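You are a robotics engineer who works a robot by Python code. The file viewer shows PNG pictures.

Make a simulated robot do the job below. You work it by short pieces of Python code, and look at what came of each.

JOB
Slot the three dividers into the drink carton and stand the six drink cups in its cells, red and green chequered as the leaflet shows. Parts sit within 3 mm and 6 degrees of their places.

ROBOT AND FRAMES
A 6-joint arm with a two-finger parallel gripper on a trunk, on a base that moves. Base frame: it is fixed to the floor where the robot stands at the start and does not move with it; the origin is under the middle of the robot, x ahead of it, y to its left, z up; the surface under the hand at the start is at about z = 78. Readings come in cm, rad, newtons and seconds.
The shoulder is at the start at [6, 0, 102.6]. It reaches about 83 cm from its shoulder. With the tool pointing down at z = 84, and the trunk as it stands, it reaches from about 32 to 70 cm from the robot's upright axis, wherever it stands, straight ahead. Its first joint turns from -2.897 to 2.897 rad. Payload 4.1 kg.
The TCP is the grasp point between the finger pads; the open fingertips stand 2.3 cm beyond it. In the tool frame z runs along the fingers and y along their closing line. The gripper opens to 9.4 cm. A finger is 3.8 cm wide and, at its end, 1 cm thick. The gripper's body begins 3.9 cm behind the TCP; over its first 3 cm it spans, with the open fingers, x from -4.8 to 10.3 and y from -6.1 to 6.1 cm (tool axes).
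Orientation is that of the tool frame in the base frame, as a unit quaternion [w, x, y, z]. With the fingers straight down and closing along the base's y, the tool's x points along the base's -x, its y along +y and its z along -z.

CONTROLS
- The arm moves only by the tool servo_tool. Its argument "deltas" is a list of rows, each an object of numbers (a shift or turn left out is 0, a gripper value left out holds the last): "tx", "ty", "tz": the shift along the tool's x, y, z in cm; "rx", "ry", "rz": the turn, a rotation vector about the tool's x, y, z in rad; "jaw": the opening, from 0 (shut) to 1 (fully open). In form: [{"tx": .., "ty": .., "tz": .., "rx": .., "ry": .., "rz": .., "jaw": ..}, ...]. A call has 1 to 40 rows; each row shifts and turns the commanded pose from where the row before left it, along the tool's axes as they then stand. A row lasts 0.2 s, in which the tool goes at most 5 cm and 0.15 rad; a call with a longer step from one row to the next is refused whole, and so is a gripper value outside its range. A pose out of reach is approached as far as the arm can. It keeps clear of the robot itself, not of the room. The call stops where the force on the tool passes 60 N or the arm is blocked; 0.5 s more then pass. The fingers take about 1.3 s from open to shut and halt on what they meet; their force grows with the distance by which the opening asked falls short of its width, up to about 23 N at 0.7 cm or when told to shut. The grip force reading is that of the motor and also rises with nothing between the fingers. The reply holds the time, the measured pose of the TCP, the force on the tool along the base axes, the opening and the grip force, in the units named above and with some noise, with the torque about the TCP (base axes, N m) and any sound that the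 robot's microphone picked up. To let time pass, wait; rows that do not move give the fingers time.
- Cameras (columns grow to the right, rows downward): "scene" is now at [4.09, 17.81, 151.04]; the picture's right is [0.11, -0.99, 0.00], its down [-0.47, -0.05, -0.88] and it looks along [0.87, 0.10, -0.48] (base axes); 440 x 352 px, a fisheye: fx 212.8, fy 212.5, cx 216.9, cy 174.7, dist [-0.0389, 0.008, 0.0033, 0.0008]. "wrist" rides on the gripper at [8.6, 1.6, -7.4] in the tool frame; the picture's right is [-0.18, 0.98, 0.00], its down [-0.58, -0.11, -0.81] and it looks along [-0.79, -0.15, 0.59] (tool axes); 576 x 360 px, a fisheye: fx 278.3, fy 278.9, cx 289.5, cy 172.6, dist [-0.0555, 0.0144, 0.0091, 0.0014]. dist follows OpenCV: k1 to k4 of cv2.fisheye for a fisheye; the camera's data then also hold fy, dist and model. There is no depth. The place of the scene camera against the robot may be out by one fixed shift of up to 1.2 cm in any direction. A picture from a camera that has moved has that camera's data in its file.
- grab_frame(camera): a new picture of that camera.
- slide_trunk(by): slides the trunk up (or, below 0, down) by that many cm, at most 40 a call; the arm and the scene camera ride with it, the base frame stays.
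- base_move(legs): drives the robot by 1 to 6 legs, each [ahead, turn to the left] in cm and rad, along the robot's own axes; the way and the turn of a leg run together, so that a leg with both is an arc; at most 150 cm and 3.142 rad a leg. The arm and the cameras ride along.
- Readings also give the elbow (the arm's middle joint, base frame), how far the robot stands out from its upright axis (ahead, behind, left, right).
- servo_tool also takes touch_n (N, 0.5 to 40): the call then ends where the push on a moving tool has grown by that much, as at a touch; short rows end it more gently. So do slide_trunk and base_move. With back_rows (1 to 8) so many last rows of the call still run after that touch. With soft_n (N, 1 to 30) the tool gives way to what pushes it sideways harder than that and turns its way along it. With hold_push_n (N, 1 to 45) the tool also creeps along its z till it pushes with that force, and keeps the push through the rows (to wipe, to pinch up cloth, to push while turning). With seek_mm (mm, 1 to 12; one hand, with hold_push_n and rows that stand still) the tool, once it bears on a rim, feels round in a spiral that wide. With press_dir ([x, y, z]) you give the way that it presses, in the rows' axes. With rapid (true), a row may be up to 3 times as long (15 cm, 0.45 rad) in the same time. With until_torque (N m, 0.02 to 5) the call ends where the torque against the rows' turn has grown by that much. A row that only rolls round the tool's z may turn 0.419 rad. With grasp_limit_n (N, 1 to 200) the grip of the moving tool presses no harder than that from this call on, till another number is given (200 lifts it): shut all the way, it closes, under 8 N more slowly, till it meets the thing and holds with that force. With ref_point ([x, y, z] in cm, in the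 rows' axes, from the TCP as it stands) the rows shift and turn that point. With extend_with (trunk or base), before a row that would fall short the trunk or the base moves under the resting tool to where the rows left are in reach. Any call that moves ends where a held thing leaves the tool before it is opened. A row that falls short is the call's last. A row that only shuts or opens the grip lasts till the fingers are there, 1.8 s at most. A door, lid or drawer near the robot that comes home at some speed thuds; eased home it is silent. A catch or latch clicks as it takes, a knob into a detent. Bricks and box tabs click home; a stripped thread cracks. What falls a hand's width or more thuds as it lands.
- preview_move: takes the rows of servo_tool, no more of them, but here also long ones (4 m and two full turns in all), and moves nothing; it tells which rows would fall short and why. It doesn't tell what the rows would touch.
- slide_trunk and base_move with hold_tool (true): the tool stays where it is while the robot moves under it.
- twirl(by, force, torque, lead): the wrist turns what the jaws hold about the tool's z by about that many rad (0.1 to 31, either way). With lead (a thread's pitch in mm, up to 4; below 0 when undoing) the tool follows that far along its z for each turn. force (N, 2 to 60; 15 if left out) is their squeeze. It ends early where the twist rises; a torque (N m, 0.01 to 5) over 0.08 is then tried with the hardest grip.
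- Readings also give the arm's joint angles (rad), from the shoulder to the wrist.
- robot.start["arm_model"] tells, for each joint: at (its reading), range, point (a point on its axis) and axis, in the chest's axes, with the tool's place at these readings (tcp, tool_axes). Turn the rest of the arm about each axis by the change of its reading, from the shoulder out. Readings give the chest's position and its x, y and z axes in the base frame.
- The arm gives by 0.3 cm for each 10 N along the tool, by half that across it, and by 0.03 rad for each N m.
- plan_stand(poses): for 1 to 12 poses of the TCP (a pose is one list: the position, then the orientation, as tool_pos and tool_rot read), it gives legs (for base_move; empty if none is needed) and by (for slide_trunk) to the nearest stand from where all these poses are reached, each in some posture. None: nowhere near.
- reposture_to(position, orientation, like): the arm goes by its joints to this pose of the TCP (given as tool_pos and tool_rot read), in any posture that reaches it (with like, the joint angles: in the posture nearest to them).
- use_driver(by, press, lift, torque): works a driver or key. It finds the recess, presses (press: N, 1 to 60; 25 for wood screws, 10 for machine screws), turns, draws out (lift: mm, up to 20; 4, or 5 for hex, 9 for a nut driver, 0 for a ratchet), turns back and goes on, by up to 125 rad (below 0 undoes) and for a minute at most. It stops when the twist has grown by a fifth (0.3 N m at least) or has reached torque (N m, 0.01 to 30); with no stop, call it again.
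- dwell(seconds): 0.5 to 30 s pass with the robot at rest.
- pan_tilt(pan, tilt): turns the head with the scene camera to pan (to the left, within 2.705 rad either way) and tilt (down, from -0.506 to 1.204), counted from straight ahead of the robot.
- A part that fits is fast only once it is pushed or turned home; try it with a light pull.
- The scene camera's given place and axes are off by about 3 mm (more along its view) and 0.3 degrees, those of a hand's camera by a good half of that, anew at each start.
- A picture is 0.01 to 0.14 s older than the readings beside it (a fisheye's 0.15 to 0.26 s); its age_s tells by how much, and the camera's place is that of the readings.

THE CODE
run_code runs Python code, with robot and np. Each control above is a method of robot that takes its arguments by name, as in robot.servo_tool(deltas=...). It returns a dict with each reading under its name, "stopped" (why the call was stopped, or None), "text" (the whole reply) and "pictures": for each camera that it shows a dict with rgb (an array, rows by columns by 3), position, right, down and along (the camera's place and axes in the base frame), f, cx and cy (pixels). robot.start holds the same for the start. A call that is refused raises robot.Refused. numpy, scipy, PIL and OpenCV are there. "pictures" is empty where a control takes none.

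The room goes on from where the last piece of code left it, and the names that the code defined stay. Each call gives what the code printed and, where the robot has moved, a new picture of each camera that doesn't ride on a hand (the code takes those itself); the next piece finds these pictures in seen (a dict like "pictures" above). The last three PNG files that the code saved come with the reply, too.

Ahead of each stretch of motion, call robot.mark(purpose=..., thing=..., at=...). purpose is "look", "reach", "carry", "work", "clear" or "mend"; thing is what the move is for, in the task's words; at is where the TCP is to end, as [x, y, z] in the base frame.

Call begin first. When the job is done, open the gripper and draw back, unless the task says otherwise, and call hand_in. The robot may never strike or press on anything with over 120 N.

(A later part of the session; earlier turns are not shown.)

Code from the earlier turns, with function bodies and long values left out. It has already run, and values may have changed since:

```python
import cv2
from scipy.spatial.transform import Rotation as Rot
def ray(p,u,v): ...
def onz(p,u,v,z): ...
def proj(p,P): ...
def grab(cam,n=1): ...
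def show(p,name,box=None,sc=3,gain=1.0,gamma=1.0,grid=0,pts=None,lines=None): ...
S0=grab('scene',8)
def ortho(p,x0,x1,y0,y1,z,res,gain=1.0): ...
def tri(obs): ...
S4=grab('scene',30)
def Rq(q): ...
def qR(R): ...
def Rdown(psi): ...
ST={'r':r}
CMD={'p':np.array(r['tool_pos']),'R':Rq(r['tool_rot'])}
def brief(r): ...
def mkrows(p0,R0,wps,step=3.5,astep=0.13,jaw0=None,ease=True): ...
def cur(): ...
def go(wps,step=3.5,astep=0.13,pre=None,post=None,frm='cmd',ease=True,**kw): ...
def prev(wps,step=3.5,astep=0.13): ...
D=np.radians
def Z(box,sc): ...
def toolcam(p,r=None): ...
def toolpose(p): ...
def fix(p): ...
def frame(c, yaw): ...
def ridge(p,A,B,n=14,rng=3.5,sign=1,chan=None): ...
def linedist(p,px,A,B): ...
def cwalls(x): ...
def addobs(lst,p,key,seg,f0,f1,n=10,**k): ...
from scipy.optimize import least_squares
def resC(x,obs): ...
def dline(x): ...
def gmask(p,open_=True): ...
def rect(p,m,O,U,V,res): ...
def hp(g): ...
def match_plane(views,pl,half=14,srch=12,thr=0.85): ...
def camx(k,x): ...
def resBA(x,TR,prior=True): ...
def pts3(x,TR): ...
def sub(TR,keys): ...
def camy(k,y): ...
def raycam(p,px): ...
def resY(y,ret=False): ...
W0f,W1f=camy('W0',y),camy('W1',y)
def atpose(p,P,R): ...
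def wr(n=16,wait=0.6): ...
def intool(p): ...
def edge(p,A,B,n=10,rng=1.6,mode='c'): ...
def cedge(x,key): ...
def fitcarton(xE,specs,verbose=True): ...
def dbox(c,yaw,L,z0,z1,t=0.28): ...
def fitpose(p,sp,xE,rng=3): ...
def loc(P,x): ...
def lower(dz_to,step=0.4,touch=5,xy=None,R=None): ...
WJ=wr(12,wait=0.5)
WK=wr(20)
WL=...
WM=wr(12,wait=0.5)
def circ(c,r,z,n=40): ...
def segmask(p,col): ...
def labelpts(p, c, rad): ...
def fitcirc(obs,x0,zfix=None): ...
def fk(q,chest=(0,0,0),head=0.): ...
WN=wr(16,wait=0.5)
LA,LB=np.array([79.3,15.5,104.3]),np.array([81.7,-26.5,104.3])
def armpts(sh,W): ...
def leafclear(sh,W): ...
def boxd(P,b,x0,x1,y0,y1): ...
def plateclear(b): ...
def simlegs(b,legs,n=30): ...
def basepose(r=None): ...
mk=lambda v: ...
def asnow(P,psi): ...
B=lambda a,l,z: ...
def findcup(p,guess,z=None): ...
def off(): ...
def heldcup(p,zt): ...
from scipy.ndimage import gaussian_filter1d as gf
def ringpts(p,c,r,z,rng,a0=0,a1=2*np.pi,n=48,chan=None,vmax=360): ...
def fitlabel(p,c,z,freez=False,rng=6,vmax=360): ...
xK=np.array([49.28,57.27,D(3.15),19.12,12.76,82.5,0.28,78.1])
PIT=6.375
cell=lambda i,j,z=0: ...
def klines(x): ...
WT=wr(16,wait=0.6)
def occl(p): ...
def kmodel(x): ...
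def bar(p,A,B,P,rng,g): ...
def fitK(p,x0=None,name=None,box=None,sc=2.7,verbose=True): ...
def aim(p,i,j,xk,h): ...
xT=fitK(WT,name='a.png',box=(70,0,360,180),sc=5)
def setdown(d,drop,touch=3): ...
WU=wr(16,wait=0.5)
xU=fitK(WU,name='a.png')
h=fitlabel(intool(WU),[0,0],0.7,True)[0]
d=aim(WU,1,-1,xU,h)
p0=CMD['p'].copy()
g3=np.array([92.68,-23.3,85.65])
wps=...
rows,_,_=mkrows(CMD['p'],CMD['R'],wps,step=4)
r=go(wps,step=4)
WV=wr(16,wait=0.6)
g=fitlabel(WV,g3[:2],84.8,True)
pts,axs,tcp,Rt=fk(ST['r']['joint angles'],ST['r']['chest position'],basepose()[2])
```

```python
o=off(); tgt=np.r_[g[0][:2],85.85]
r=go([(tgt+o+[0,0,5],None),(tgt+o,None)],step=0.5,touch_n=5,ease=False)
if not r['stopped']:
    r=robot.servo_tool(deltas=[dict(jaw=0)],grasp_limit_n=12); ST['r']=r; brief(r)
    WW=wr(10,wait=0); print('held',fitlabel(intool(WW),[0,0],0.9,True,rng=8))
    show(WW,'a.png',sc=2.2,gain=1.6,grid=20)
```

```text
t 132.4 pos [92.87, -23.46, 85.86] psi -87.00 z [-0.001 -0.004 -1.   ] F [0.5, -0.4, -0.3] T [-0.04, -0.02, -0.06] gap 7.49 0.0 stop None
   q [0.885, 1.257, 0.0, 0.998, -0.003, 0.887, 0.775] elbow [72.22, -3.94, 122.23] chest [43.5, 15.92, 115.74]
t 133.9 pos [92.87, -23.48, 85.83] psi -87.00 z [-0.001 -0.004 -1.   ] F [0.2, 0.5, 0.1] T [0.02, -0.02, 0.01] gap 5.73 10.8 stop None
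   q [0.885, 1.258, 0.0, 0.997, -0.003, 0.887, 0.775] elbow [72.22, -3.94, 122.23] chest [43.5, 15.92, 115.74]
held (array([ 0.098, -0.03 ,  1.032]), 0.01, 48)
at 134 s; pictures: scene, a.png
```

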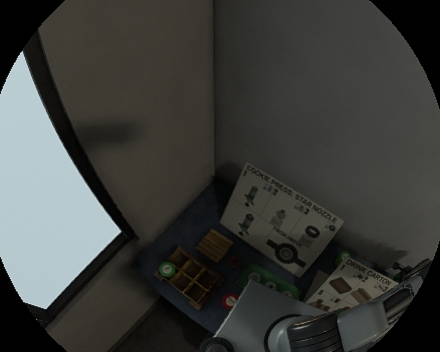

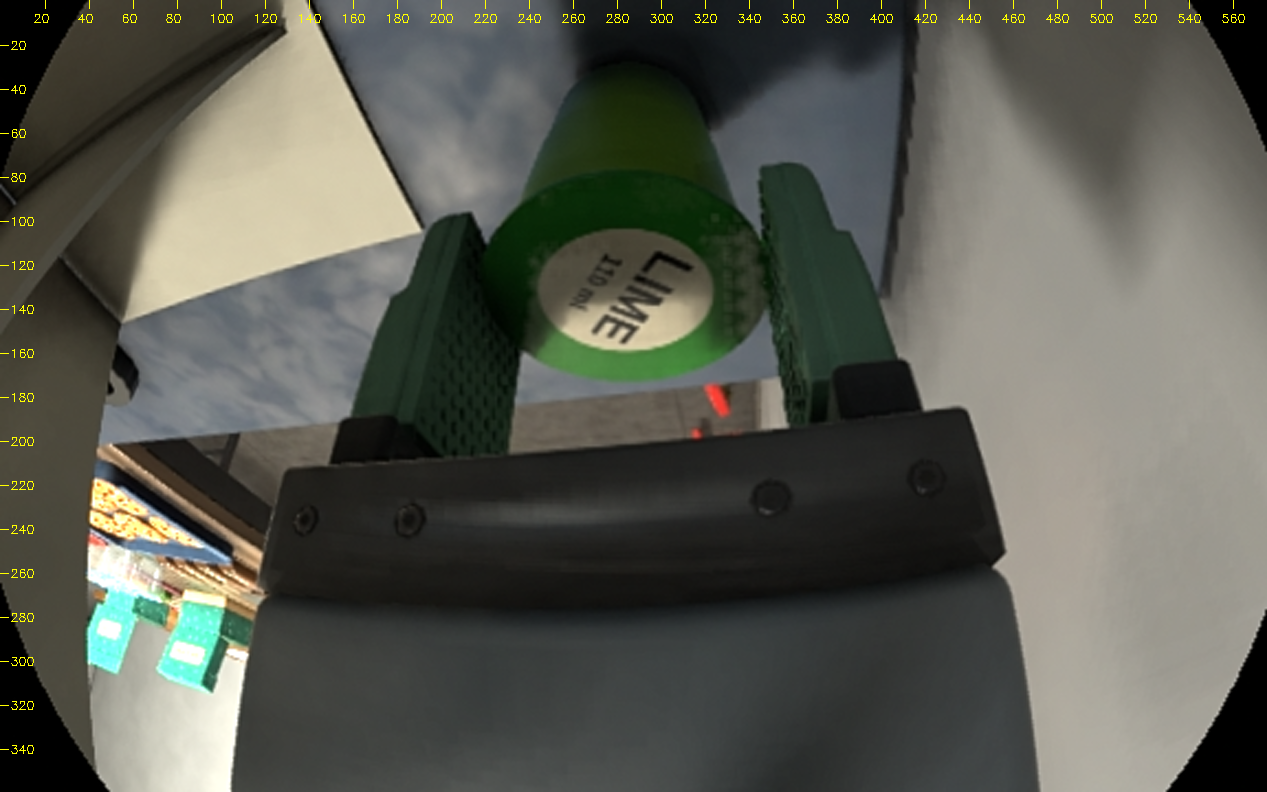

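```python
xK[:2]=[49.22,57.2]; FC=frame(xK[:2],xK[2])
p0=CMD['p'].copy(); c2=cell(-1,-1,86.05)
wps=[(p0+[-0.1,0,3],None),(p0+[-0.8,1.5,27],None),([89.5,-14,116],Rdown(D(-82))),([80,20,115.5],Rdown(D(-52))),([64,44,108],Rdown(D(-18))),(c2+[2.5,-0.3,11],Rdown(D(1))),(c2+[0.25,0.05,6],Rdown(D(3.15)))]
rows,_,_=mkrows(CMD['p'],CMD['R'],wps,step=3.6); print(len(rows),robot.preview_move(deltas=rows)['text'])
robot.mark(purpose='carry',thing='green drink cup',at=list(c2))
r=go(wps,step=3.6)
WX=wr(16,wait=0.6); brief(ST['r'])
xX=fitK(WX,name='a.png'); h=fitlabel(intool(WX),[0.1,0],1.0,True)[0]; print(h); d=aim(WX,-1,-1,xX,h)
try: print('cup1',loc(fitlabel(WX,frame(xX[:2],xX[2])(PIT,-PIT/2,0)[:2],xX[3]+2.55)[0],xX)-[PIT,-PIT/2])
except Exception as e: print(e)
```

```text
37 every row is in reach
t 141.8 pos [46.27, 50.81, 92.13] psi 3.09 z [ 0.002  0.002 -1.   ] F [0.3, 1.2, -1.3] T [0.0, 0.0, -0.01] gap 5.73 11.0 stop None
   q [-1.524, 0.552, 0.0, 2.25, -0.009, 0.337, 1.618] elbow [47.5, 36.11, 140.52] chest [43.5, 15.95, 115.74]
t 142.4 pos [46.26, 50.79, 92.12] psi 3.09 z [ 0.002  0.002 -1.   ] F [0.9, -0.2, -1.9] T [0.01, 0.02, 0.03] gap 5.73 11.2 stop None
   q [-1.524, 0.552, 0.0, 2.251, -0.007, 0.337, 1.618] elbow [47.5, 36.11, 140.52] chest [43.49, 15.95, 115.74]
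K [49.169 57.185] yaw 3.19 z 82.52 {'R': (6, 0.3), 'L': (8, 0.0), 'F': (4, 0.3), 'B': (11, 0.0), 'long': (8, -0.3), 's1': (10, -0.4), 's2': (19, 0.0)}
[ 0.098 -0.03   1.027]
cell [46.342 50.643] cup [46.166 50.757 91.093] move [ 0.176 -0.115]
cup1 [0.022 0.043]
at 142 s; pictures: scene, a.png
```

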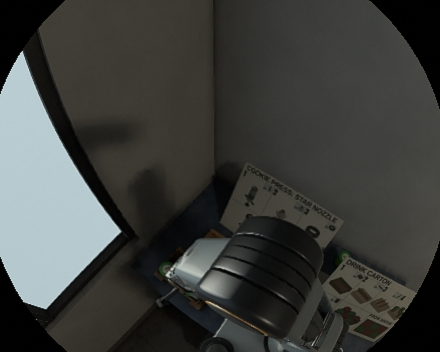

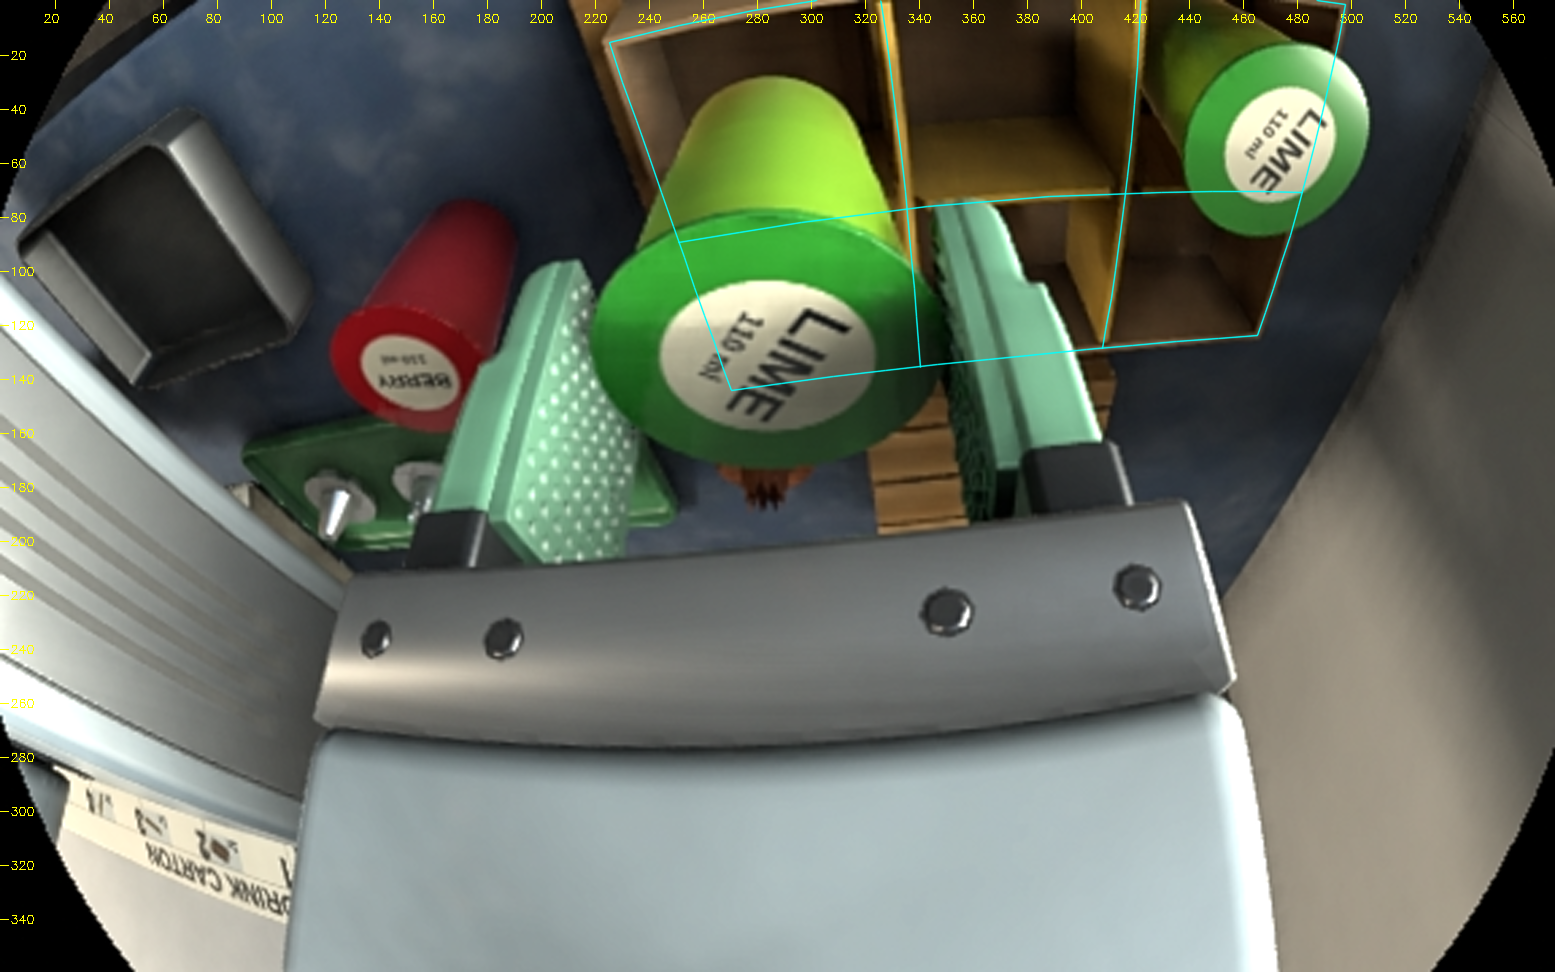

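```python
r=setdown(d+[-0.03,-0.05],(WX['tp'][2]-h[2])-(xX[3]+2.57))
WY=wr(16,wait=0.5); brief(ST['r'])
xY=fitK(WY,name='a.png'); h=fitlabel(intool(WY),h[:2],h[2],True)[0]; print(h); d=aim(WY,-1,-1,xY,h)
```

```text
t 143.9 pos [46.41, 50.66, 87.06] psi 3.09 z [ 0.002  0.002 -1.   ] F [-0.4, -0.3, -1.4] T [-0.01, 0.0, -0.02] gap 5.73 10.8 stop None
   q [-1.518, 0.719, 0.0, 2.21, -0.012, 0.209, 1.616] elbow [47.65, 39.96, 136.92] chest [43.49, 15.95, 115.74]
t 145.9 pos [46.38, 50.47, 86.22] psi 3.09 z [ 0.004  0.002 -1.   ] F [0.2, -0.5, -0.2] T [-0.02, 0.0, 0.03] gap 5.73 10.5 stop stopped in row 7: the force on the tool changed by as much as was asked; the commanded pose now lies on the row's line, as far along as the tool got
   q [-1.518, 0.75, 0.0, 2.201, -0.014, 0.188, 1.62] elbow [47.54, 40.92, 136.12] chest [43.49, 15.94, 115.74]
t 146.4 pos [46.37, 50.48, 86.22] psi 3.09 z [ 0.004  0.002 -1.   ] F [0.9, -0.5, 0.1] T [0.01, -0.02, 0.0] gap 5.73 10.5 stop None
   q [-1.518, 0.75, 0.0, 2.201, -0.014, 0.19, 1.618] elbow [47.54, 40.92, 136.12] chest [43.49, 15.94, 115.74]
K [49.075 57.043] yaw 3.15 z 82.76 {'R': (2, 0.1), 'L': (5, -0.3), 'F': (30, 0.0), 'B': (9, 0.1), 'long': (8, -0.4), 's1': (2, -0.5), 's2': (16, 0.1)}
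[ 0.096 -0.03   1.025]
cell [46.243 50.502] cup [46.28  50.447 85.194] move [-0.036  0.056]
at 146 s; pictures: scene, a.png
```

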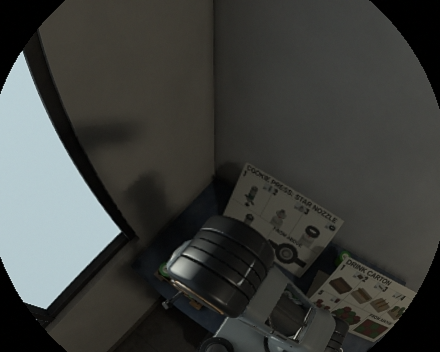

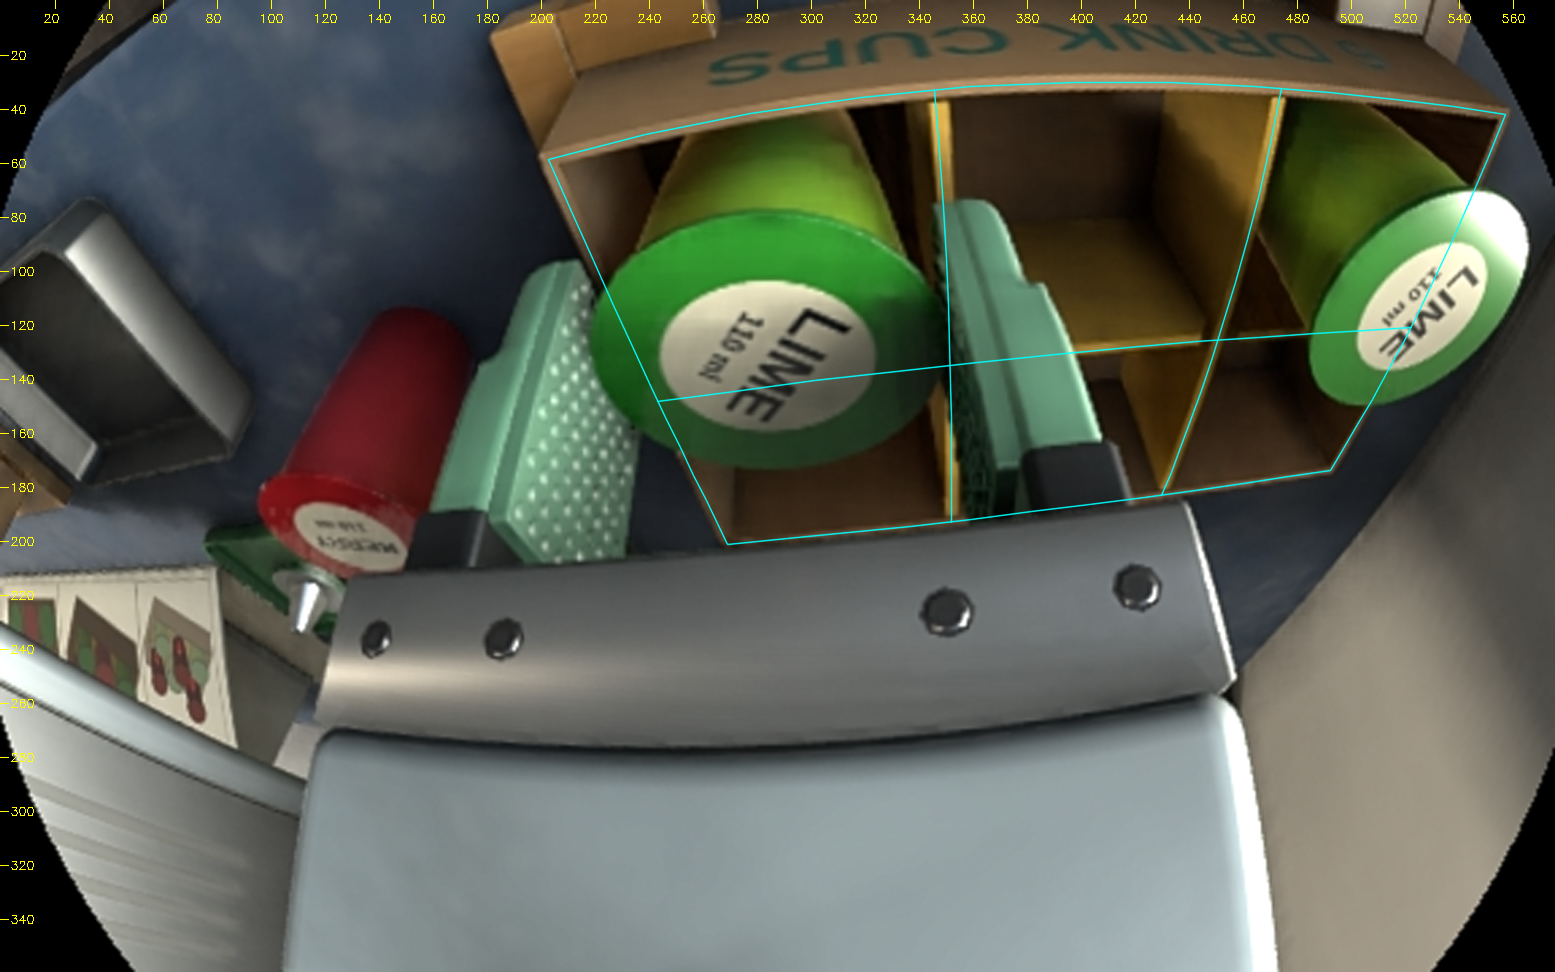

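```python
robot.mark(purpose='clear',thing='green drink cup',at=[46.4,50.5,92])
r=robot.servo_tool(deltas=[dict(jaw=0.8)]); ST['r']=r; brief(r)
print('cookie top right',tri([(W0f,475,251),(S0,229,172),(S4,373,148.5)]), 'cookie bottom right',tri([(W0f,462,120.5),(W1f,356.5,71.5),(WL,112.5,214.3)]))
p0=CMD['p'].copy(); g1=np.array([91.05,8.6,85.65])
robot.mark(purpose='reach',thing='green drink cup',at=list(g1))
wps=[(p0+[0,0,4],None),(p0+[3.5,-0.3,10],Rdown(D(0))),([64,44,106],Rdown(D(-12))),([79,22,113],Rdown(D(-30))),([87,12,112.5],Rdown(D(-38))),([91,8.7,107.5],Rdown(D(-40))),(g1+[0.25,-0.05,7.5],None)]
rows,_,_=mkrows(CMD['p'],CMD['R'],wps,step=3.6); print(len(rows),robot.preview_move(deltas=rows)['text'])
r=go(wps,step=3.6)
WZ=wr(16,wait=0.6); brief(ST['r'])
g=fitlabel(WZ,g1[:2],84.85,True,rng=8); print(g,off())
show(WZ,'a.png',sc=2.4,gain=1.6,grid=20,lines=circ(g[0],2.9,g[0][2]))
```

```text
t 147.4 pos [46.36, 50.49, 86.2] psi 3.09 z [ 0.004  0.002 -1.   ] F [0.3, -0.1, -0.7] T [0.03, -0.04, -0.03] gap 7.52 0.1 stop None
   q [-1.518, 0.752, 0.0, 2.199, -0.014, 0.19, 1.62] elbow [47.54, 40.92, 136.12] chest [43.49, 15.94, 115.74]
cookie top right (array([ 92.237,  22.237, 104.46 ]), [[-0.58, 3.32], [0.03, 0.57], [-0.99, 0.83]]) cookie bottom right (array([75.128, 21.759, 78.31 ]), [[-0.0, 0.39], [-0.27, -0.87], [0.33, 0.35]])
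27 every row is in reach
t 153.2 pos [91.12, 8.61, 93.02] psi -39.99 z [-0.001  0.003 -1.   ] F [0.1, 1.2, -0.2] T [0.03, 0.0, 0.01] gap 7.52 0.1 stop None
   q [0.333, 0.675, 0.0, 1.932, 0.002, 0.536, 0.501] elbow [70.96, 12.28, 137.78] chest [43.51, 15.93, 115.74]
t 153.8 pos [91.09, 8.61, 93.07] psi -39.99 z [-0.001  0.003 -1.   ] F [0.2, 0.0, 0.2] T [0.01, -0.01, -0.02] gap 7.52 0.0 stop None
   q [0.333, 0.674, 0.0, 1.934, 0.002, 0.536, 0.501] elbow [71.18, 12.54, 137.84] chest [43.5, 15.93, 115.74]
(array([91.069,  8.649, 84.795]), 0.007, 48) [ 0.21 -0.06  0.08]
at 154 s; pictures: scene, a.png
```

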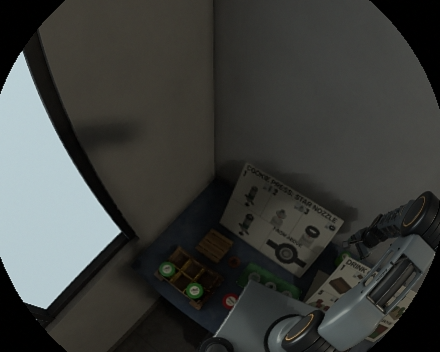

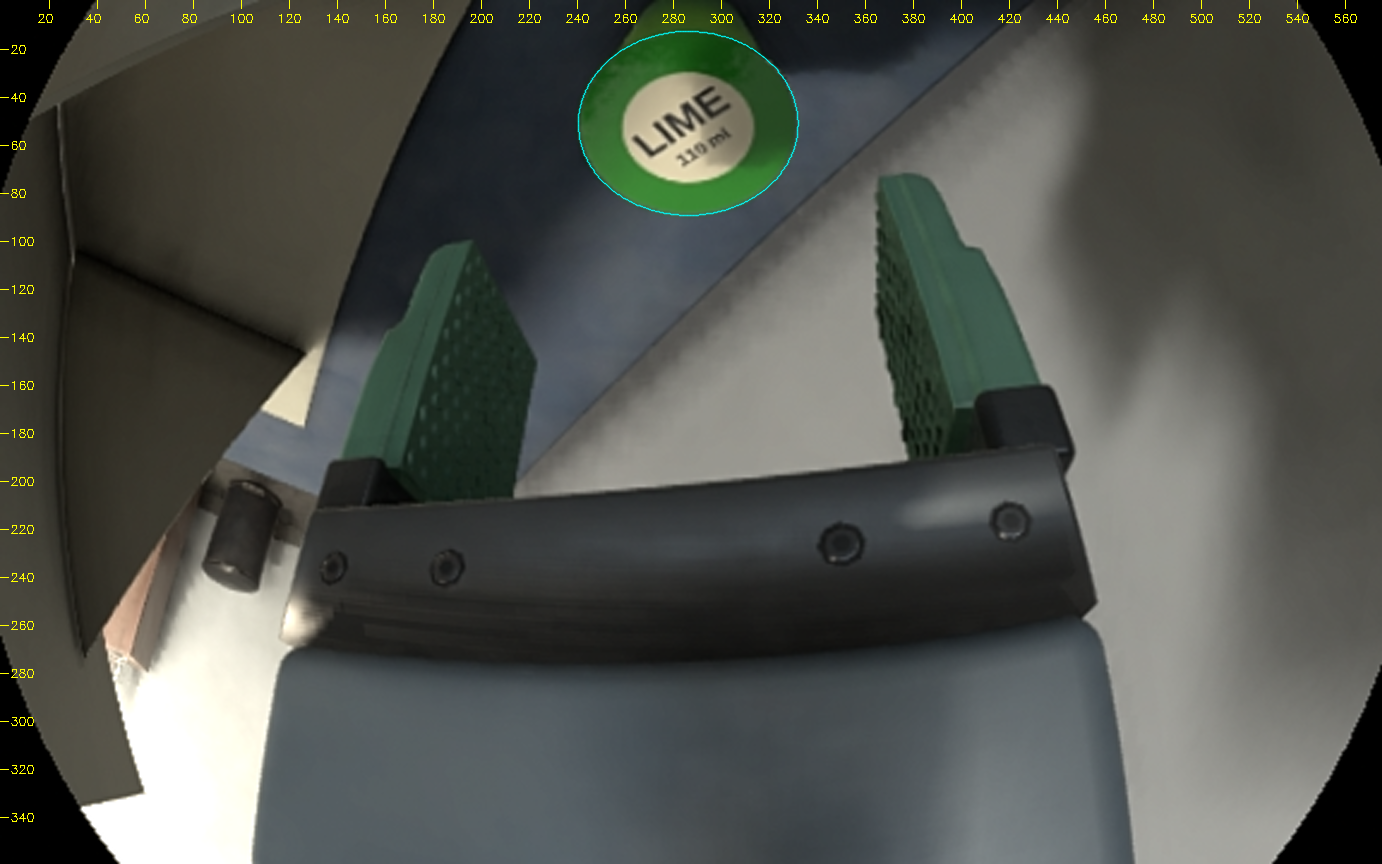

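```python
o=off(); tgt=np.r_[g[0][:2],g[0][2]+0.85]
r=go([(tgt+o,None)],step=1.6)
r=robot.servo_tool(deltas=[dict(jaw=0)],grasp_limit_n=12); ST['r']=r; brief(r)
if 5.4<r['finger_gap']<6:
    p0=CMD['p'].copy(); c3=cell(0,1,85.95)
    wps=[(p0+[0,0,3],None),(p0+[-0.3,0,27],None),([86,14,116],Rdown(D(-36))),([78,26,115],Rdown(D(-28))),([66,47,107],Rdown(D(-10))),(c3+[2.5,-1.5,11],Rdown(D(1))),(c3+[0.2,-0.05,6],Rdown(D(3.15)))]
    robot.mark(purpose='carry',thing='green drink cup',at=list(c3))
    r=go(wps,step=3.6)
    W2=wr(16,wait=0.6); brief(ST['r'])
    x2=fitK(W2,name='a.png'); h=fitlabel(intool(W2),[0,0],0.85,True,rng=8)[0]; print(h); d=aim(W2,0,1,x2,h)
```

```text
t 155.5 pos [91.15, 8.68, 85.58] psi -39.99 z [-0.001  0.003 -1.   ] F [0.1, -0.3, 0.4] T [0.0, 0.0, 0.01] gap 7.52 0.1 stop None
   q [0.332, 0.874, 0.0, 1.874, 0.003, 0.396, 0.501] elbow [75.38, 11.85, 133.2] chest [43.5, 15.93, 115.74]
t 156.8 pos [91.14, 8.69, 85.54] psi -39.99 z [-0.001  0.003 -1.   ] F [-0.5, -0.1, -0.1] T [0.01, 0.0, -0.01] gap 5.69 10.5 stop None
   q [0.332, 0.874, 0.0, 1.874, 0.003, 0.394, 0.501] elbow [75.38, 11.85, 133.2] chest [43.5, 15.92, 115.74]
t 163.0 pos [52.28, 57.37, 91.82] psi 3.21 z [-0.     0.004 -1.   ] F [-0.3, 0.5, -1.0] T [-0.02, -0.02, 0.04] gap 5.69 10.4 stop None
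   q [-1.36, 0.67, 0.0, 2.002, 0.005, 0.464, 1.436] elbow [51.29, 38.9, 138.09] chest [43.5, 15.96, 115.74]
t 163.6 pos [52.32, 57.33, 91.85] psi 3.21 z [-0.     0.004 -1.   ] F [-0.4, 0.6, -1.0] T [0.03, 0.04, -0.02] gap 5.69 10.7 stop None
   q [-1.358, 0.67, 0.0, 2.004, 0.005, 0.464, 1.436] elbow [51.29, 38.9, 138.09] chest [43.49, 15.95, 115.74]
K [49.248 57.064] yaw 3.09 z 82.55 {'R': (11, 0.1), 'L': (11, 0.0), 'B': (7, 0.1), 'long': (8, -0.1), 's1': (7, -0.3), 's2': (11, -0.0)}
[-0.028 -0.024  0.839]
cell [52.431 57.236] cup [52.35  57.311 91.011] move [ 0.082 -0.075]
at 164 s; pictures: scene, a.png
```

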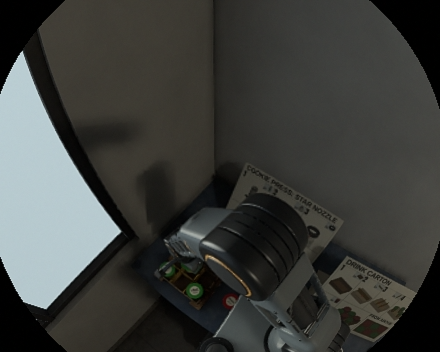

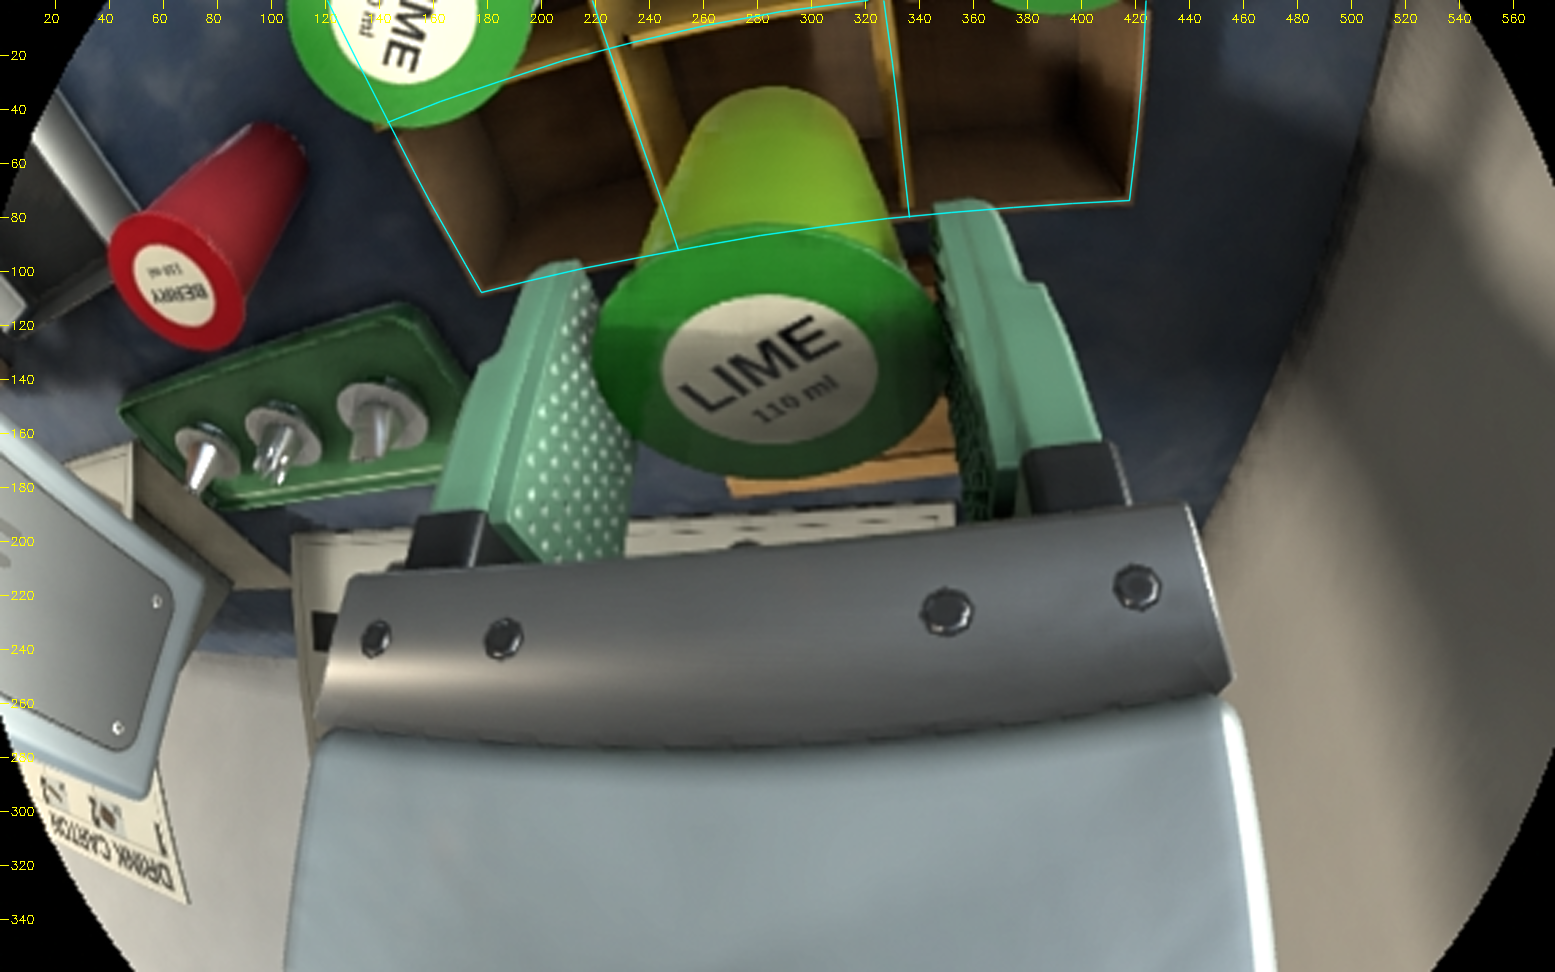

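```python
r=setdown(d+[0.02,0],(W2['tp'][2]-h[2])-(x2[3]+2.55))
W3=wr(16,wait=0.5); brief(ST['r'])
x3=fitK(W3,name='a.png'); h=fitlabel(intool(W3),h[:2],h[2],True)[0]; print(h); d=aim(W3,0,1,x3,h)
for i in(-1,1):
    try: c=fitlabel(W3,frame(x3[:2],x3[2])(i*PIT,-PIT/2,0)[:2],x3[3]+2.52,True); print('cup',i,loc(c[0],x3)-[i*PIT,-PIT/2],c[0][2]-x3[3],c[1:])
    except Exception as e: print(e)
```

```text
t 164.9 pos [52.55, 57.16, 86.89] psi 3.21 z [-0.     0.004 -1.   ] F [-0.1, 0.4, -1.1] T [0.01, 0.0, -0.04] gap 5.69 10.9 stop None
   q [-1.356, 0.81, 0.0, 1.969, 0.007, 0.36, 1.431] elbow [51.4, 41.84, 134.65] chest [43.5, 15.95, 115.74]
t 166.9 pos [52.48, 57.3, 85.9] psi 3.21 z [-0.     0.004 -1.   ] F [-0.2, -0.3, 1.0] T [-0.02, 0.02, 0.01] gap 5.69 10.3 stop stopped in row 7: the force on the tool changed by as much as was asked; the commanded pose now lies on the row's line, as far along as the tool got
   q [-1.356, 0.838, 0.0, 1.953, 0.005, 0.347, 1.435] elbow [51.29, 42.22, 133.9] chest [43.5, 15.94, 115.74]
t 167.4 pos [52.32, 57.17, 85.96] psi 3.09 z [-0.     0.006 -1.   ] F [-0.1, 0.2, -0.5] T [0.03, -0.02, 0.0] gap 5.69 11.0 stop None
   q [-1.356, 0.834, 0.0, 1.96, 0.007, 0.342, 1.431] elbow [51.21, 42.34, 133.94] chest [43.49, 15.93, 115.74]
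K [49.122 57.074] yaw 2.86 z 82.63 {'R': (9, -0.0), 'L': (10, -0.0), 'B': (6, 0.5), 'long': (14, -0.1), 's1': (4, -0.3), 's2': (3, 0.3)}
[-0.036 -0.026  0.846]
cell [52.305 57.232] cup [52.357 57.151 85.114] move [-0.052  0.081]
cup -1 [-0.089  0.086] 2.4067926482337043 (0.004, 48)
cup 1 [-0.03   0.048] 2.5845792576831315 (0.002, 19)
at 167 s; pictures: scene, a.png
```

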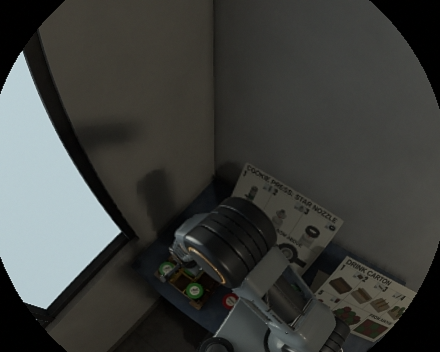

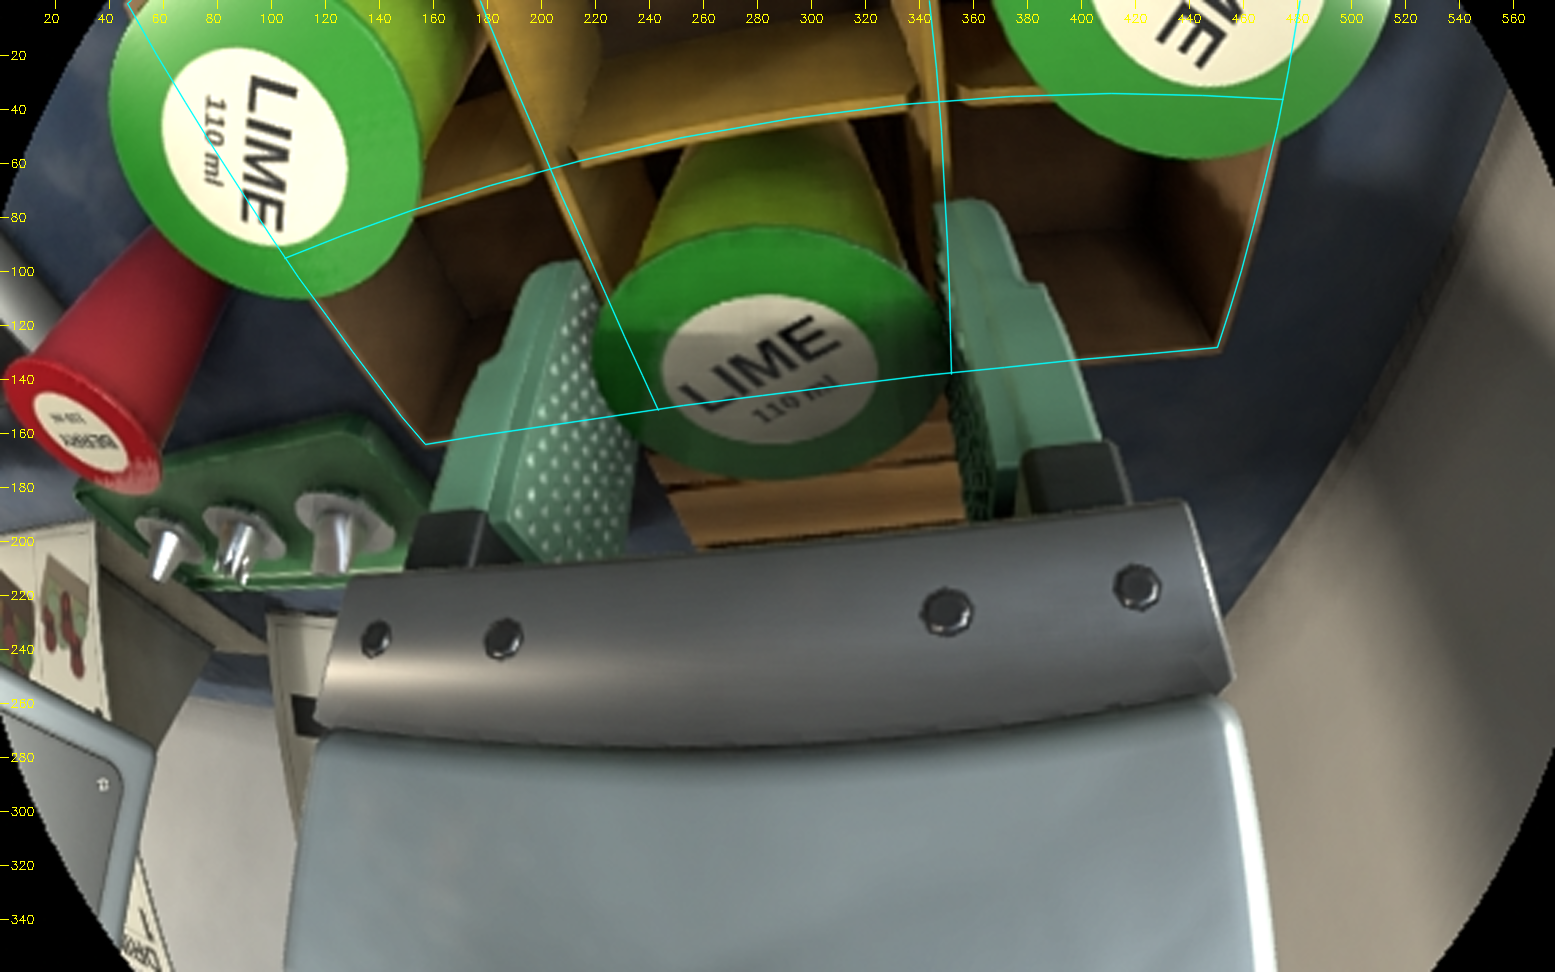

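```python
robot.mark(purpose='clear',thing='green drink cup',at=[52.4,56,96])
r=robot.servo_tool(deltas=[dict(jaw=0.8)]); ST['r']=r; brief(r)
p0=CMD['p'].copy()
r=go([(p0+[0,0,4],None),(p0+[0.3,-1.0,10],Rdown(D(12)))],step=3)
robot.mark(purpose='reach',thing='red drink cups',at=r['tool_pos'])
r=robot.base_move(legs=[[-20,0]],hold_tool=True); ST['r']=r; brief(r); print(basepose())
W4=wr(16,wait=0.5); CMD['p'],CMD['R']=cur(); brief(ST['r'])
x4=fitK(W4,name='a.png')
print('red1',fitlabel(W3,[51.3,38.7],84.85,True,rng=6),fitlabel(W2,[51.3,38.7],84.85,True,rng=6),fitlabel(WX,[51.3,38.7],84.85,False,rng=6))
def Rtilt(psi,th): return Rdown(psi)@Rot.from_rotvec([0,th,0]).as_matrix()
print(Rtilt(D(48),D(35)))
```

```text
t 168.2 pos [52.48, 57.27, 85.87] psi 3.09 z [-0.     0.006 -1.   ] F [-0.4, 0.0, -1.2] T [-0.06, -0.01, 0.05] gap 7.52 0.0 stop None
   q [-1.356, 0.836, 0.0, 1.958, 0.007, 0.342, 1.433] elbow [51.21, 42.34, 133.94] chest [43.49, 15.94, 115.74]
t 169.7 pos [52.72, 56.31, 95.95] psi 12.06 z [-0.002  0.004 -1.   ] F [-0.9, -0.9, -0.6] T [0.0, 0.0, 0.01] gap 7.52 0.1 stop None
   q [-1.346, 0.543, 0.0, 2.065, 0.005, 0.532, 1.269] elbow [50.99, 36.09, 140.97] chest [43.5, 15.95, 115.74]
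t 174.3 pos [52.84, 56.26, 95.77] psi 12.06 z [-0.002  0.004 -1.   ] F [-0.6, -0.1, -0.4] T [0.0, 0.0, 0.01] gap 7.52 0.0 stop None
   q [-0.929, 0.726, 0.0, 1.707, 0.005, 0.709, 0.852] elbow [40.94, 34.65, 136.55] chest [23.74, 13.34, 115.82]
[23.74  13.34   0.139]
t 174.8 pos [52.82, 56.25, 95.78] psi 12.06 z [-0.002  0.004 -1.   ] F [-0.2, 0.2, -0.2] T [0.0, 0.02, -0.01] gap 7.52 0.1 stop None
   q [-0.929, 0.726, 0.0, 1.707, 0.005, 0.709, 0.853] elbow [40.94, 34.65, 136.55] chest [23.72, 13.33, 115.82]
K [49.22  57.193] yaw 3.13 z 82.55 {'R': (11, 0.0), 'L': (11, -0.0), 'B': (21, -0.0), 's1': (2, -0.4), 's2': (1, -0.1)}
red1 (array([51.275, 38.306, 84.653]), 0.01, 48) (array([51.383, 38.448, 84.662]), 0.009, 48) (array([51.138, 38.748, 84.85 ]), 0.01, 48)
[[-0.548 -0.743 -0.384]
 [-0.609  0.669 -0.426]
 [ 0.574  0.    -0.819]]
at 175 s; pictures: scene, a.png
```

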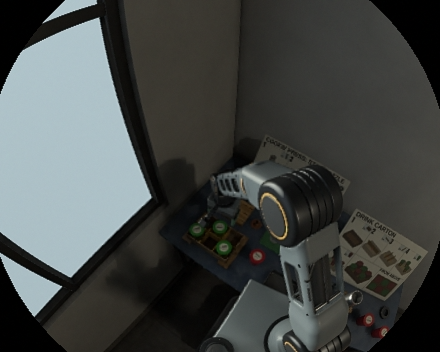

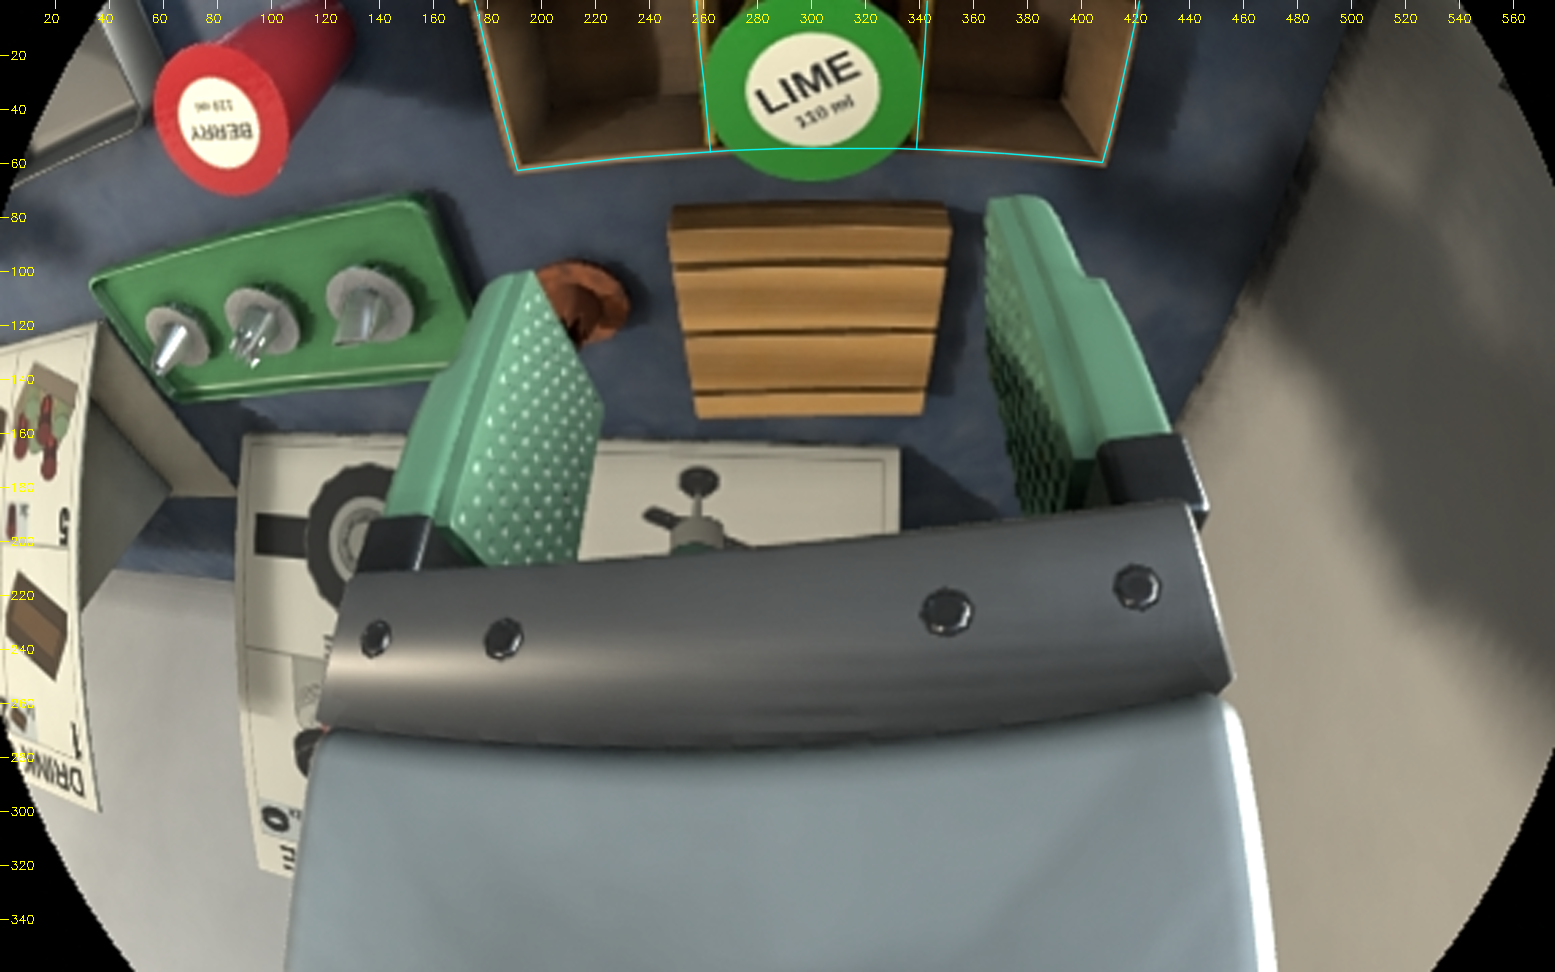

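```python
T4=intool(W4)
def ony(p,u,v,yv): d=ray(p,u,v); return p['position']+d*(yv-p['position'][1])/d[1]
print('left finger corners',ony(T4,196,99.7,-3.79),ony(T4,222.7,149.7,-3.79),ony(T4,213.5,208,-3.79),ony(T4,166,194,-3.79))
print('at z=2.3',onz(T4,196,99.7,2.3),onz(T4,222.7,149.7,2.3))
show(W4,'b.png',(130,85,250,215),sc=8,gain=1.7,grid=10)
TH35=D(35); RT=Rtilt(D(48.15),TH35)
hT=np.array([-0.9,0,1.62]); top=np.array([51.25,38.55,84.8]); gT=top-RT@hT
wps=[([52,48,95.5],Rtilt(D(28),D(14))),(gT+[0,0,6],RT)]
prev(wps+[(gT,None),(gT+[0,0,11],None),(cell(0,-1,96.5)-RT@hT,None),(cell(0,-1,85.1)-RT@hT,None)])
robot.mark(purpose='reach',thing='red drink cup',at=list(gT))
r=go(wps,step=2.5,astep=0.12)
W5=wr(16,wait=0.6); brief(ST['r'])
g=fitlabel(W5,top[:2],84.8,True,rng=8); print(g,off())
show(W5,'a.png',sc=2.4,gain=1.6,grid=20,lines=circ(g[0],2.9,g[0][2]))
```

```text
left finger corners [ 1.887 -3.79   2.309] [-1.722 -3.79   2.317] [-1.821 -3.79  -1.206] [ 1.89  -3.79  -2.716]
at z=2.3 [ 1.893 -3.785  2.3  ] [-1.704 -3.78   2.3  ]
22 every row is in reach
t 177.0 pos [51.31, 38.71, 92.81] psi 48.28 z [-0.387 -0.421 -0.82 ] F [0.7, -0.5, 0.5] T [-0.02, 0.01, 0.01] gap 7.52 0.0 stop None
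   q [-0.705, 0.773, 0.0, 1.897, 0.009, 1.08, -0.002] elbow [45.82, 32.41, 135.74] chest [23.72, 13.31, 115.82]
t 177.6 pos [51.32, 38.76, 92.8] psi 48.22 z [-0.386 -0.425 -0.819] F [-0.7, -0.5, 0.5] T [0.04, 0.02, 0.01] gap 7.52 0.0 stop None
   q [-0.707, 0.773, 0.0, 1.895, 0.009, 1.08, 0.0] elbow [46.03, 32.64, 135.84] chest [23.73, 13.33, 115.82]
(array([51.175, 38.508, 84.891]), 0.007, 48) [ 0.058 -0.067 -0.157]
at 178 s; pictures: scene, b.png, a.png
```

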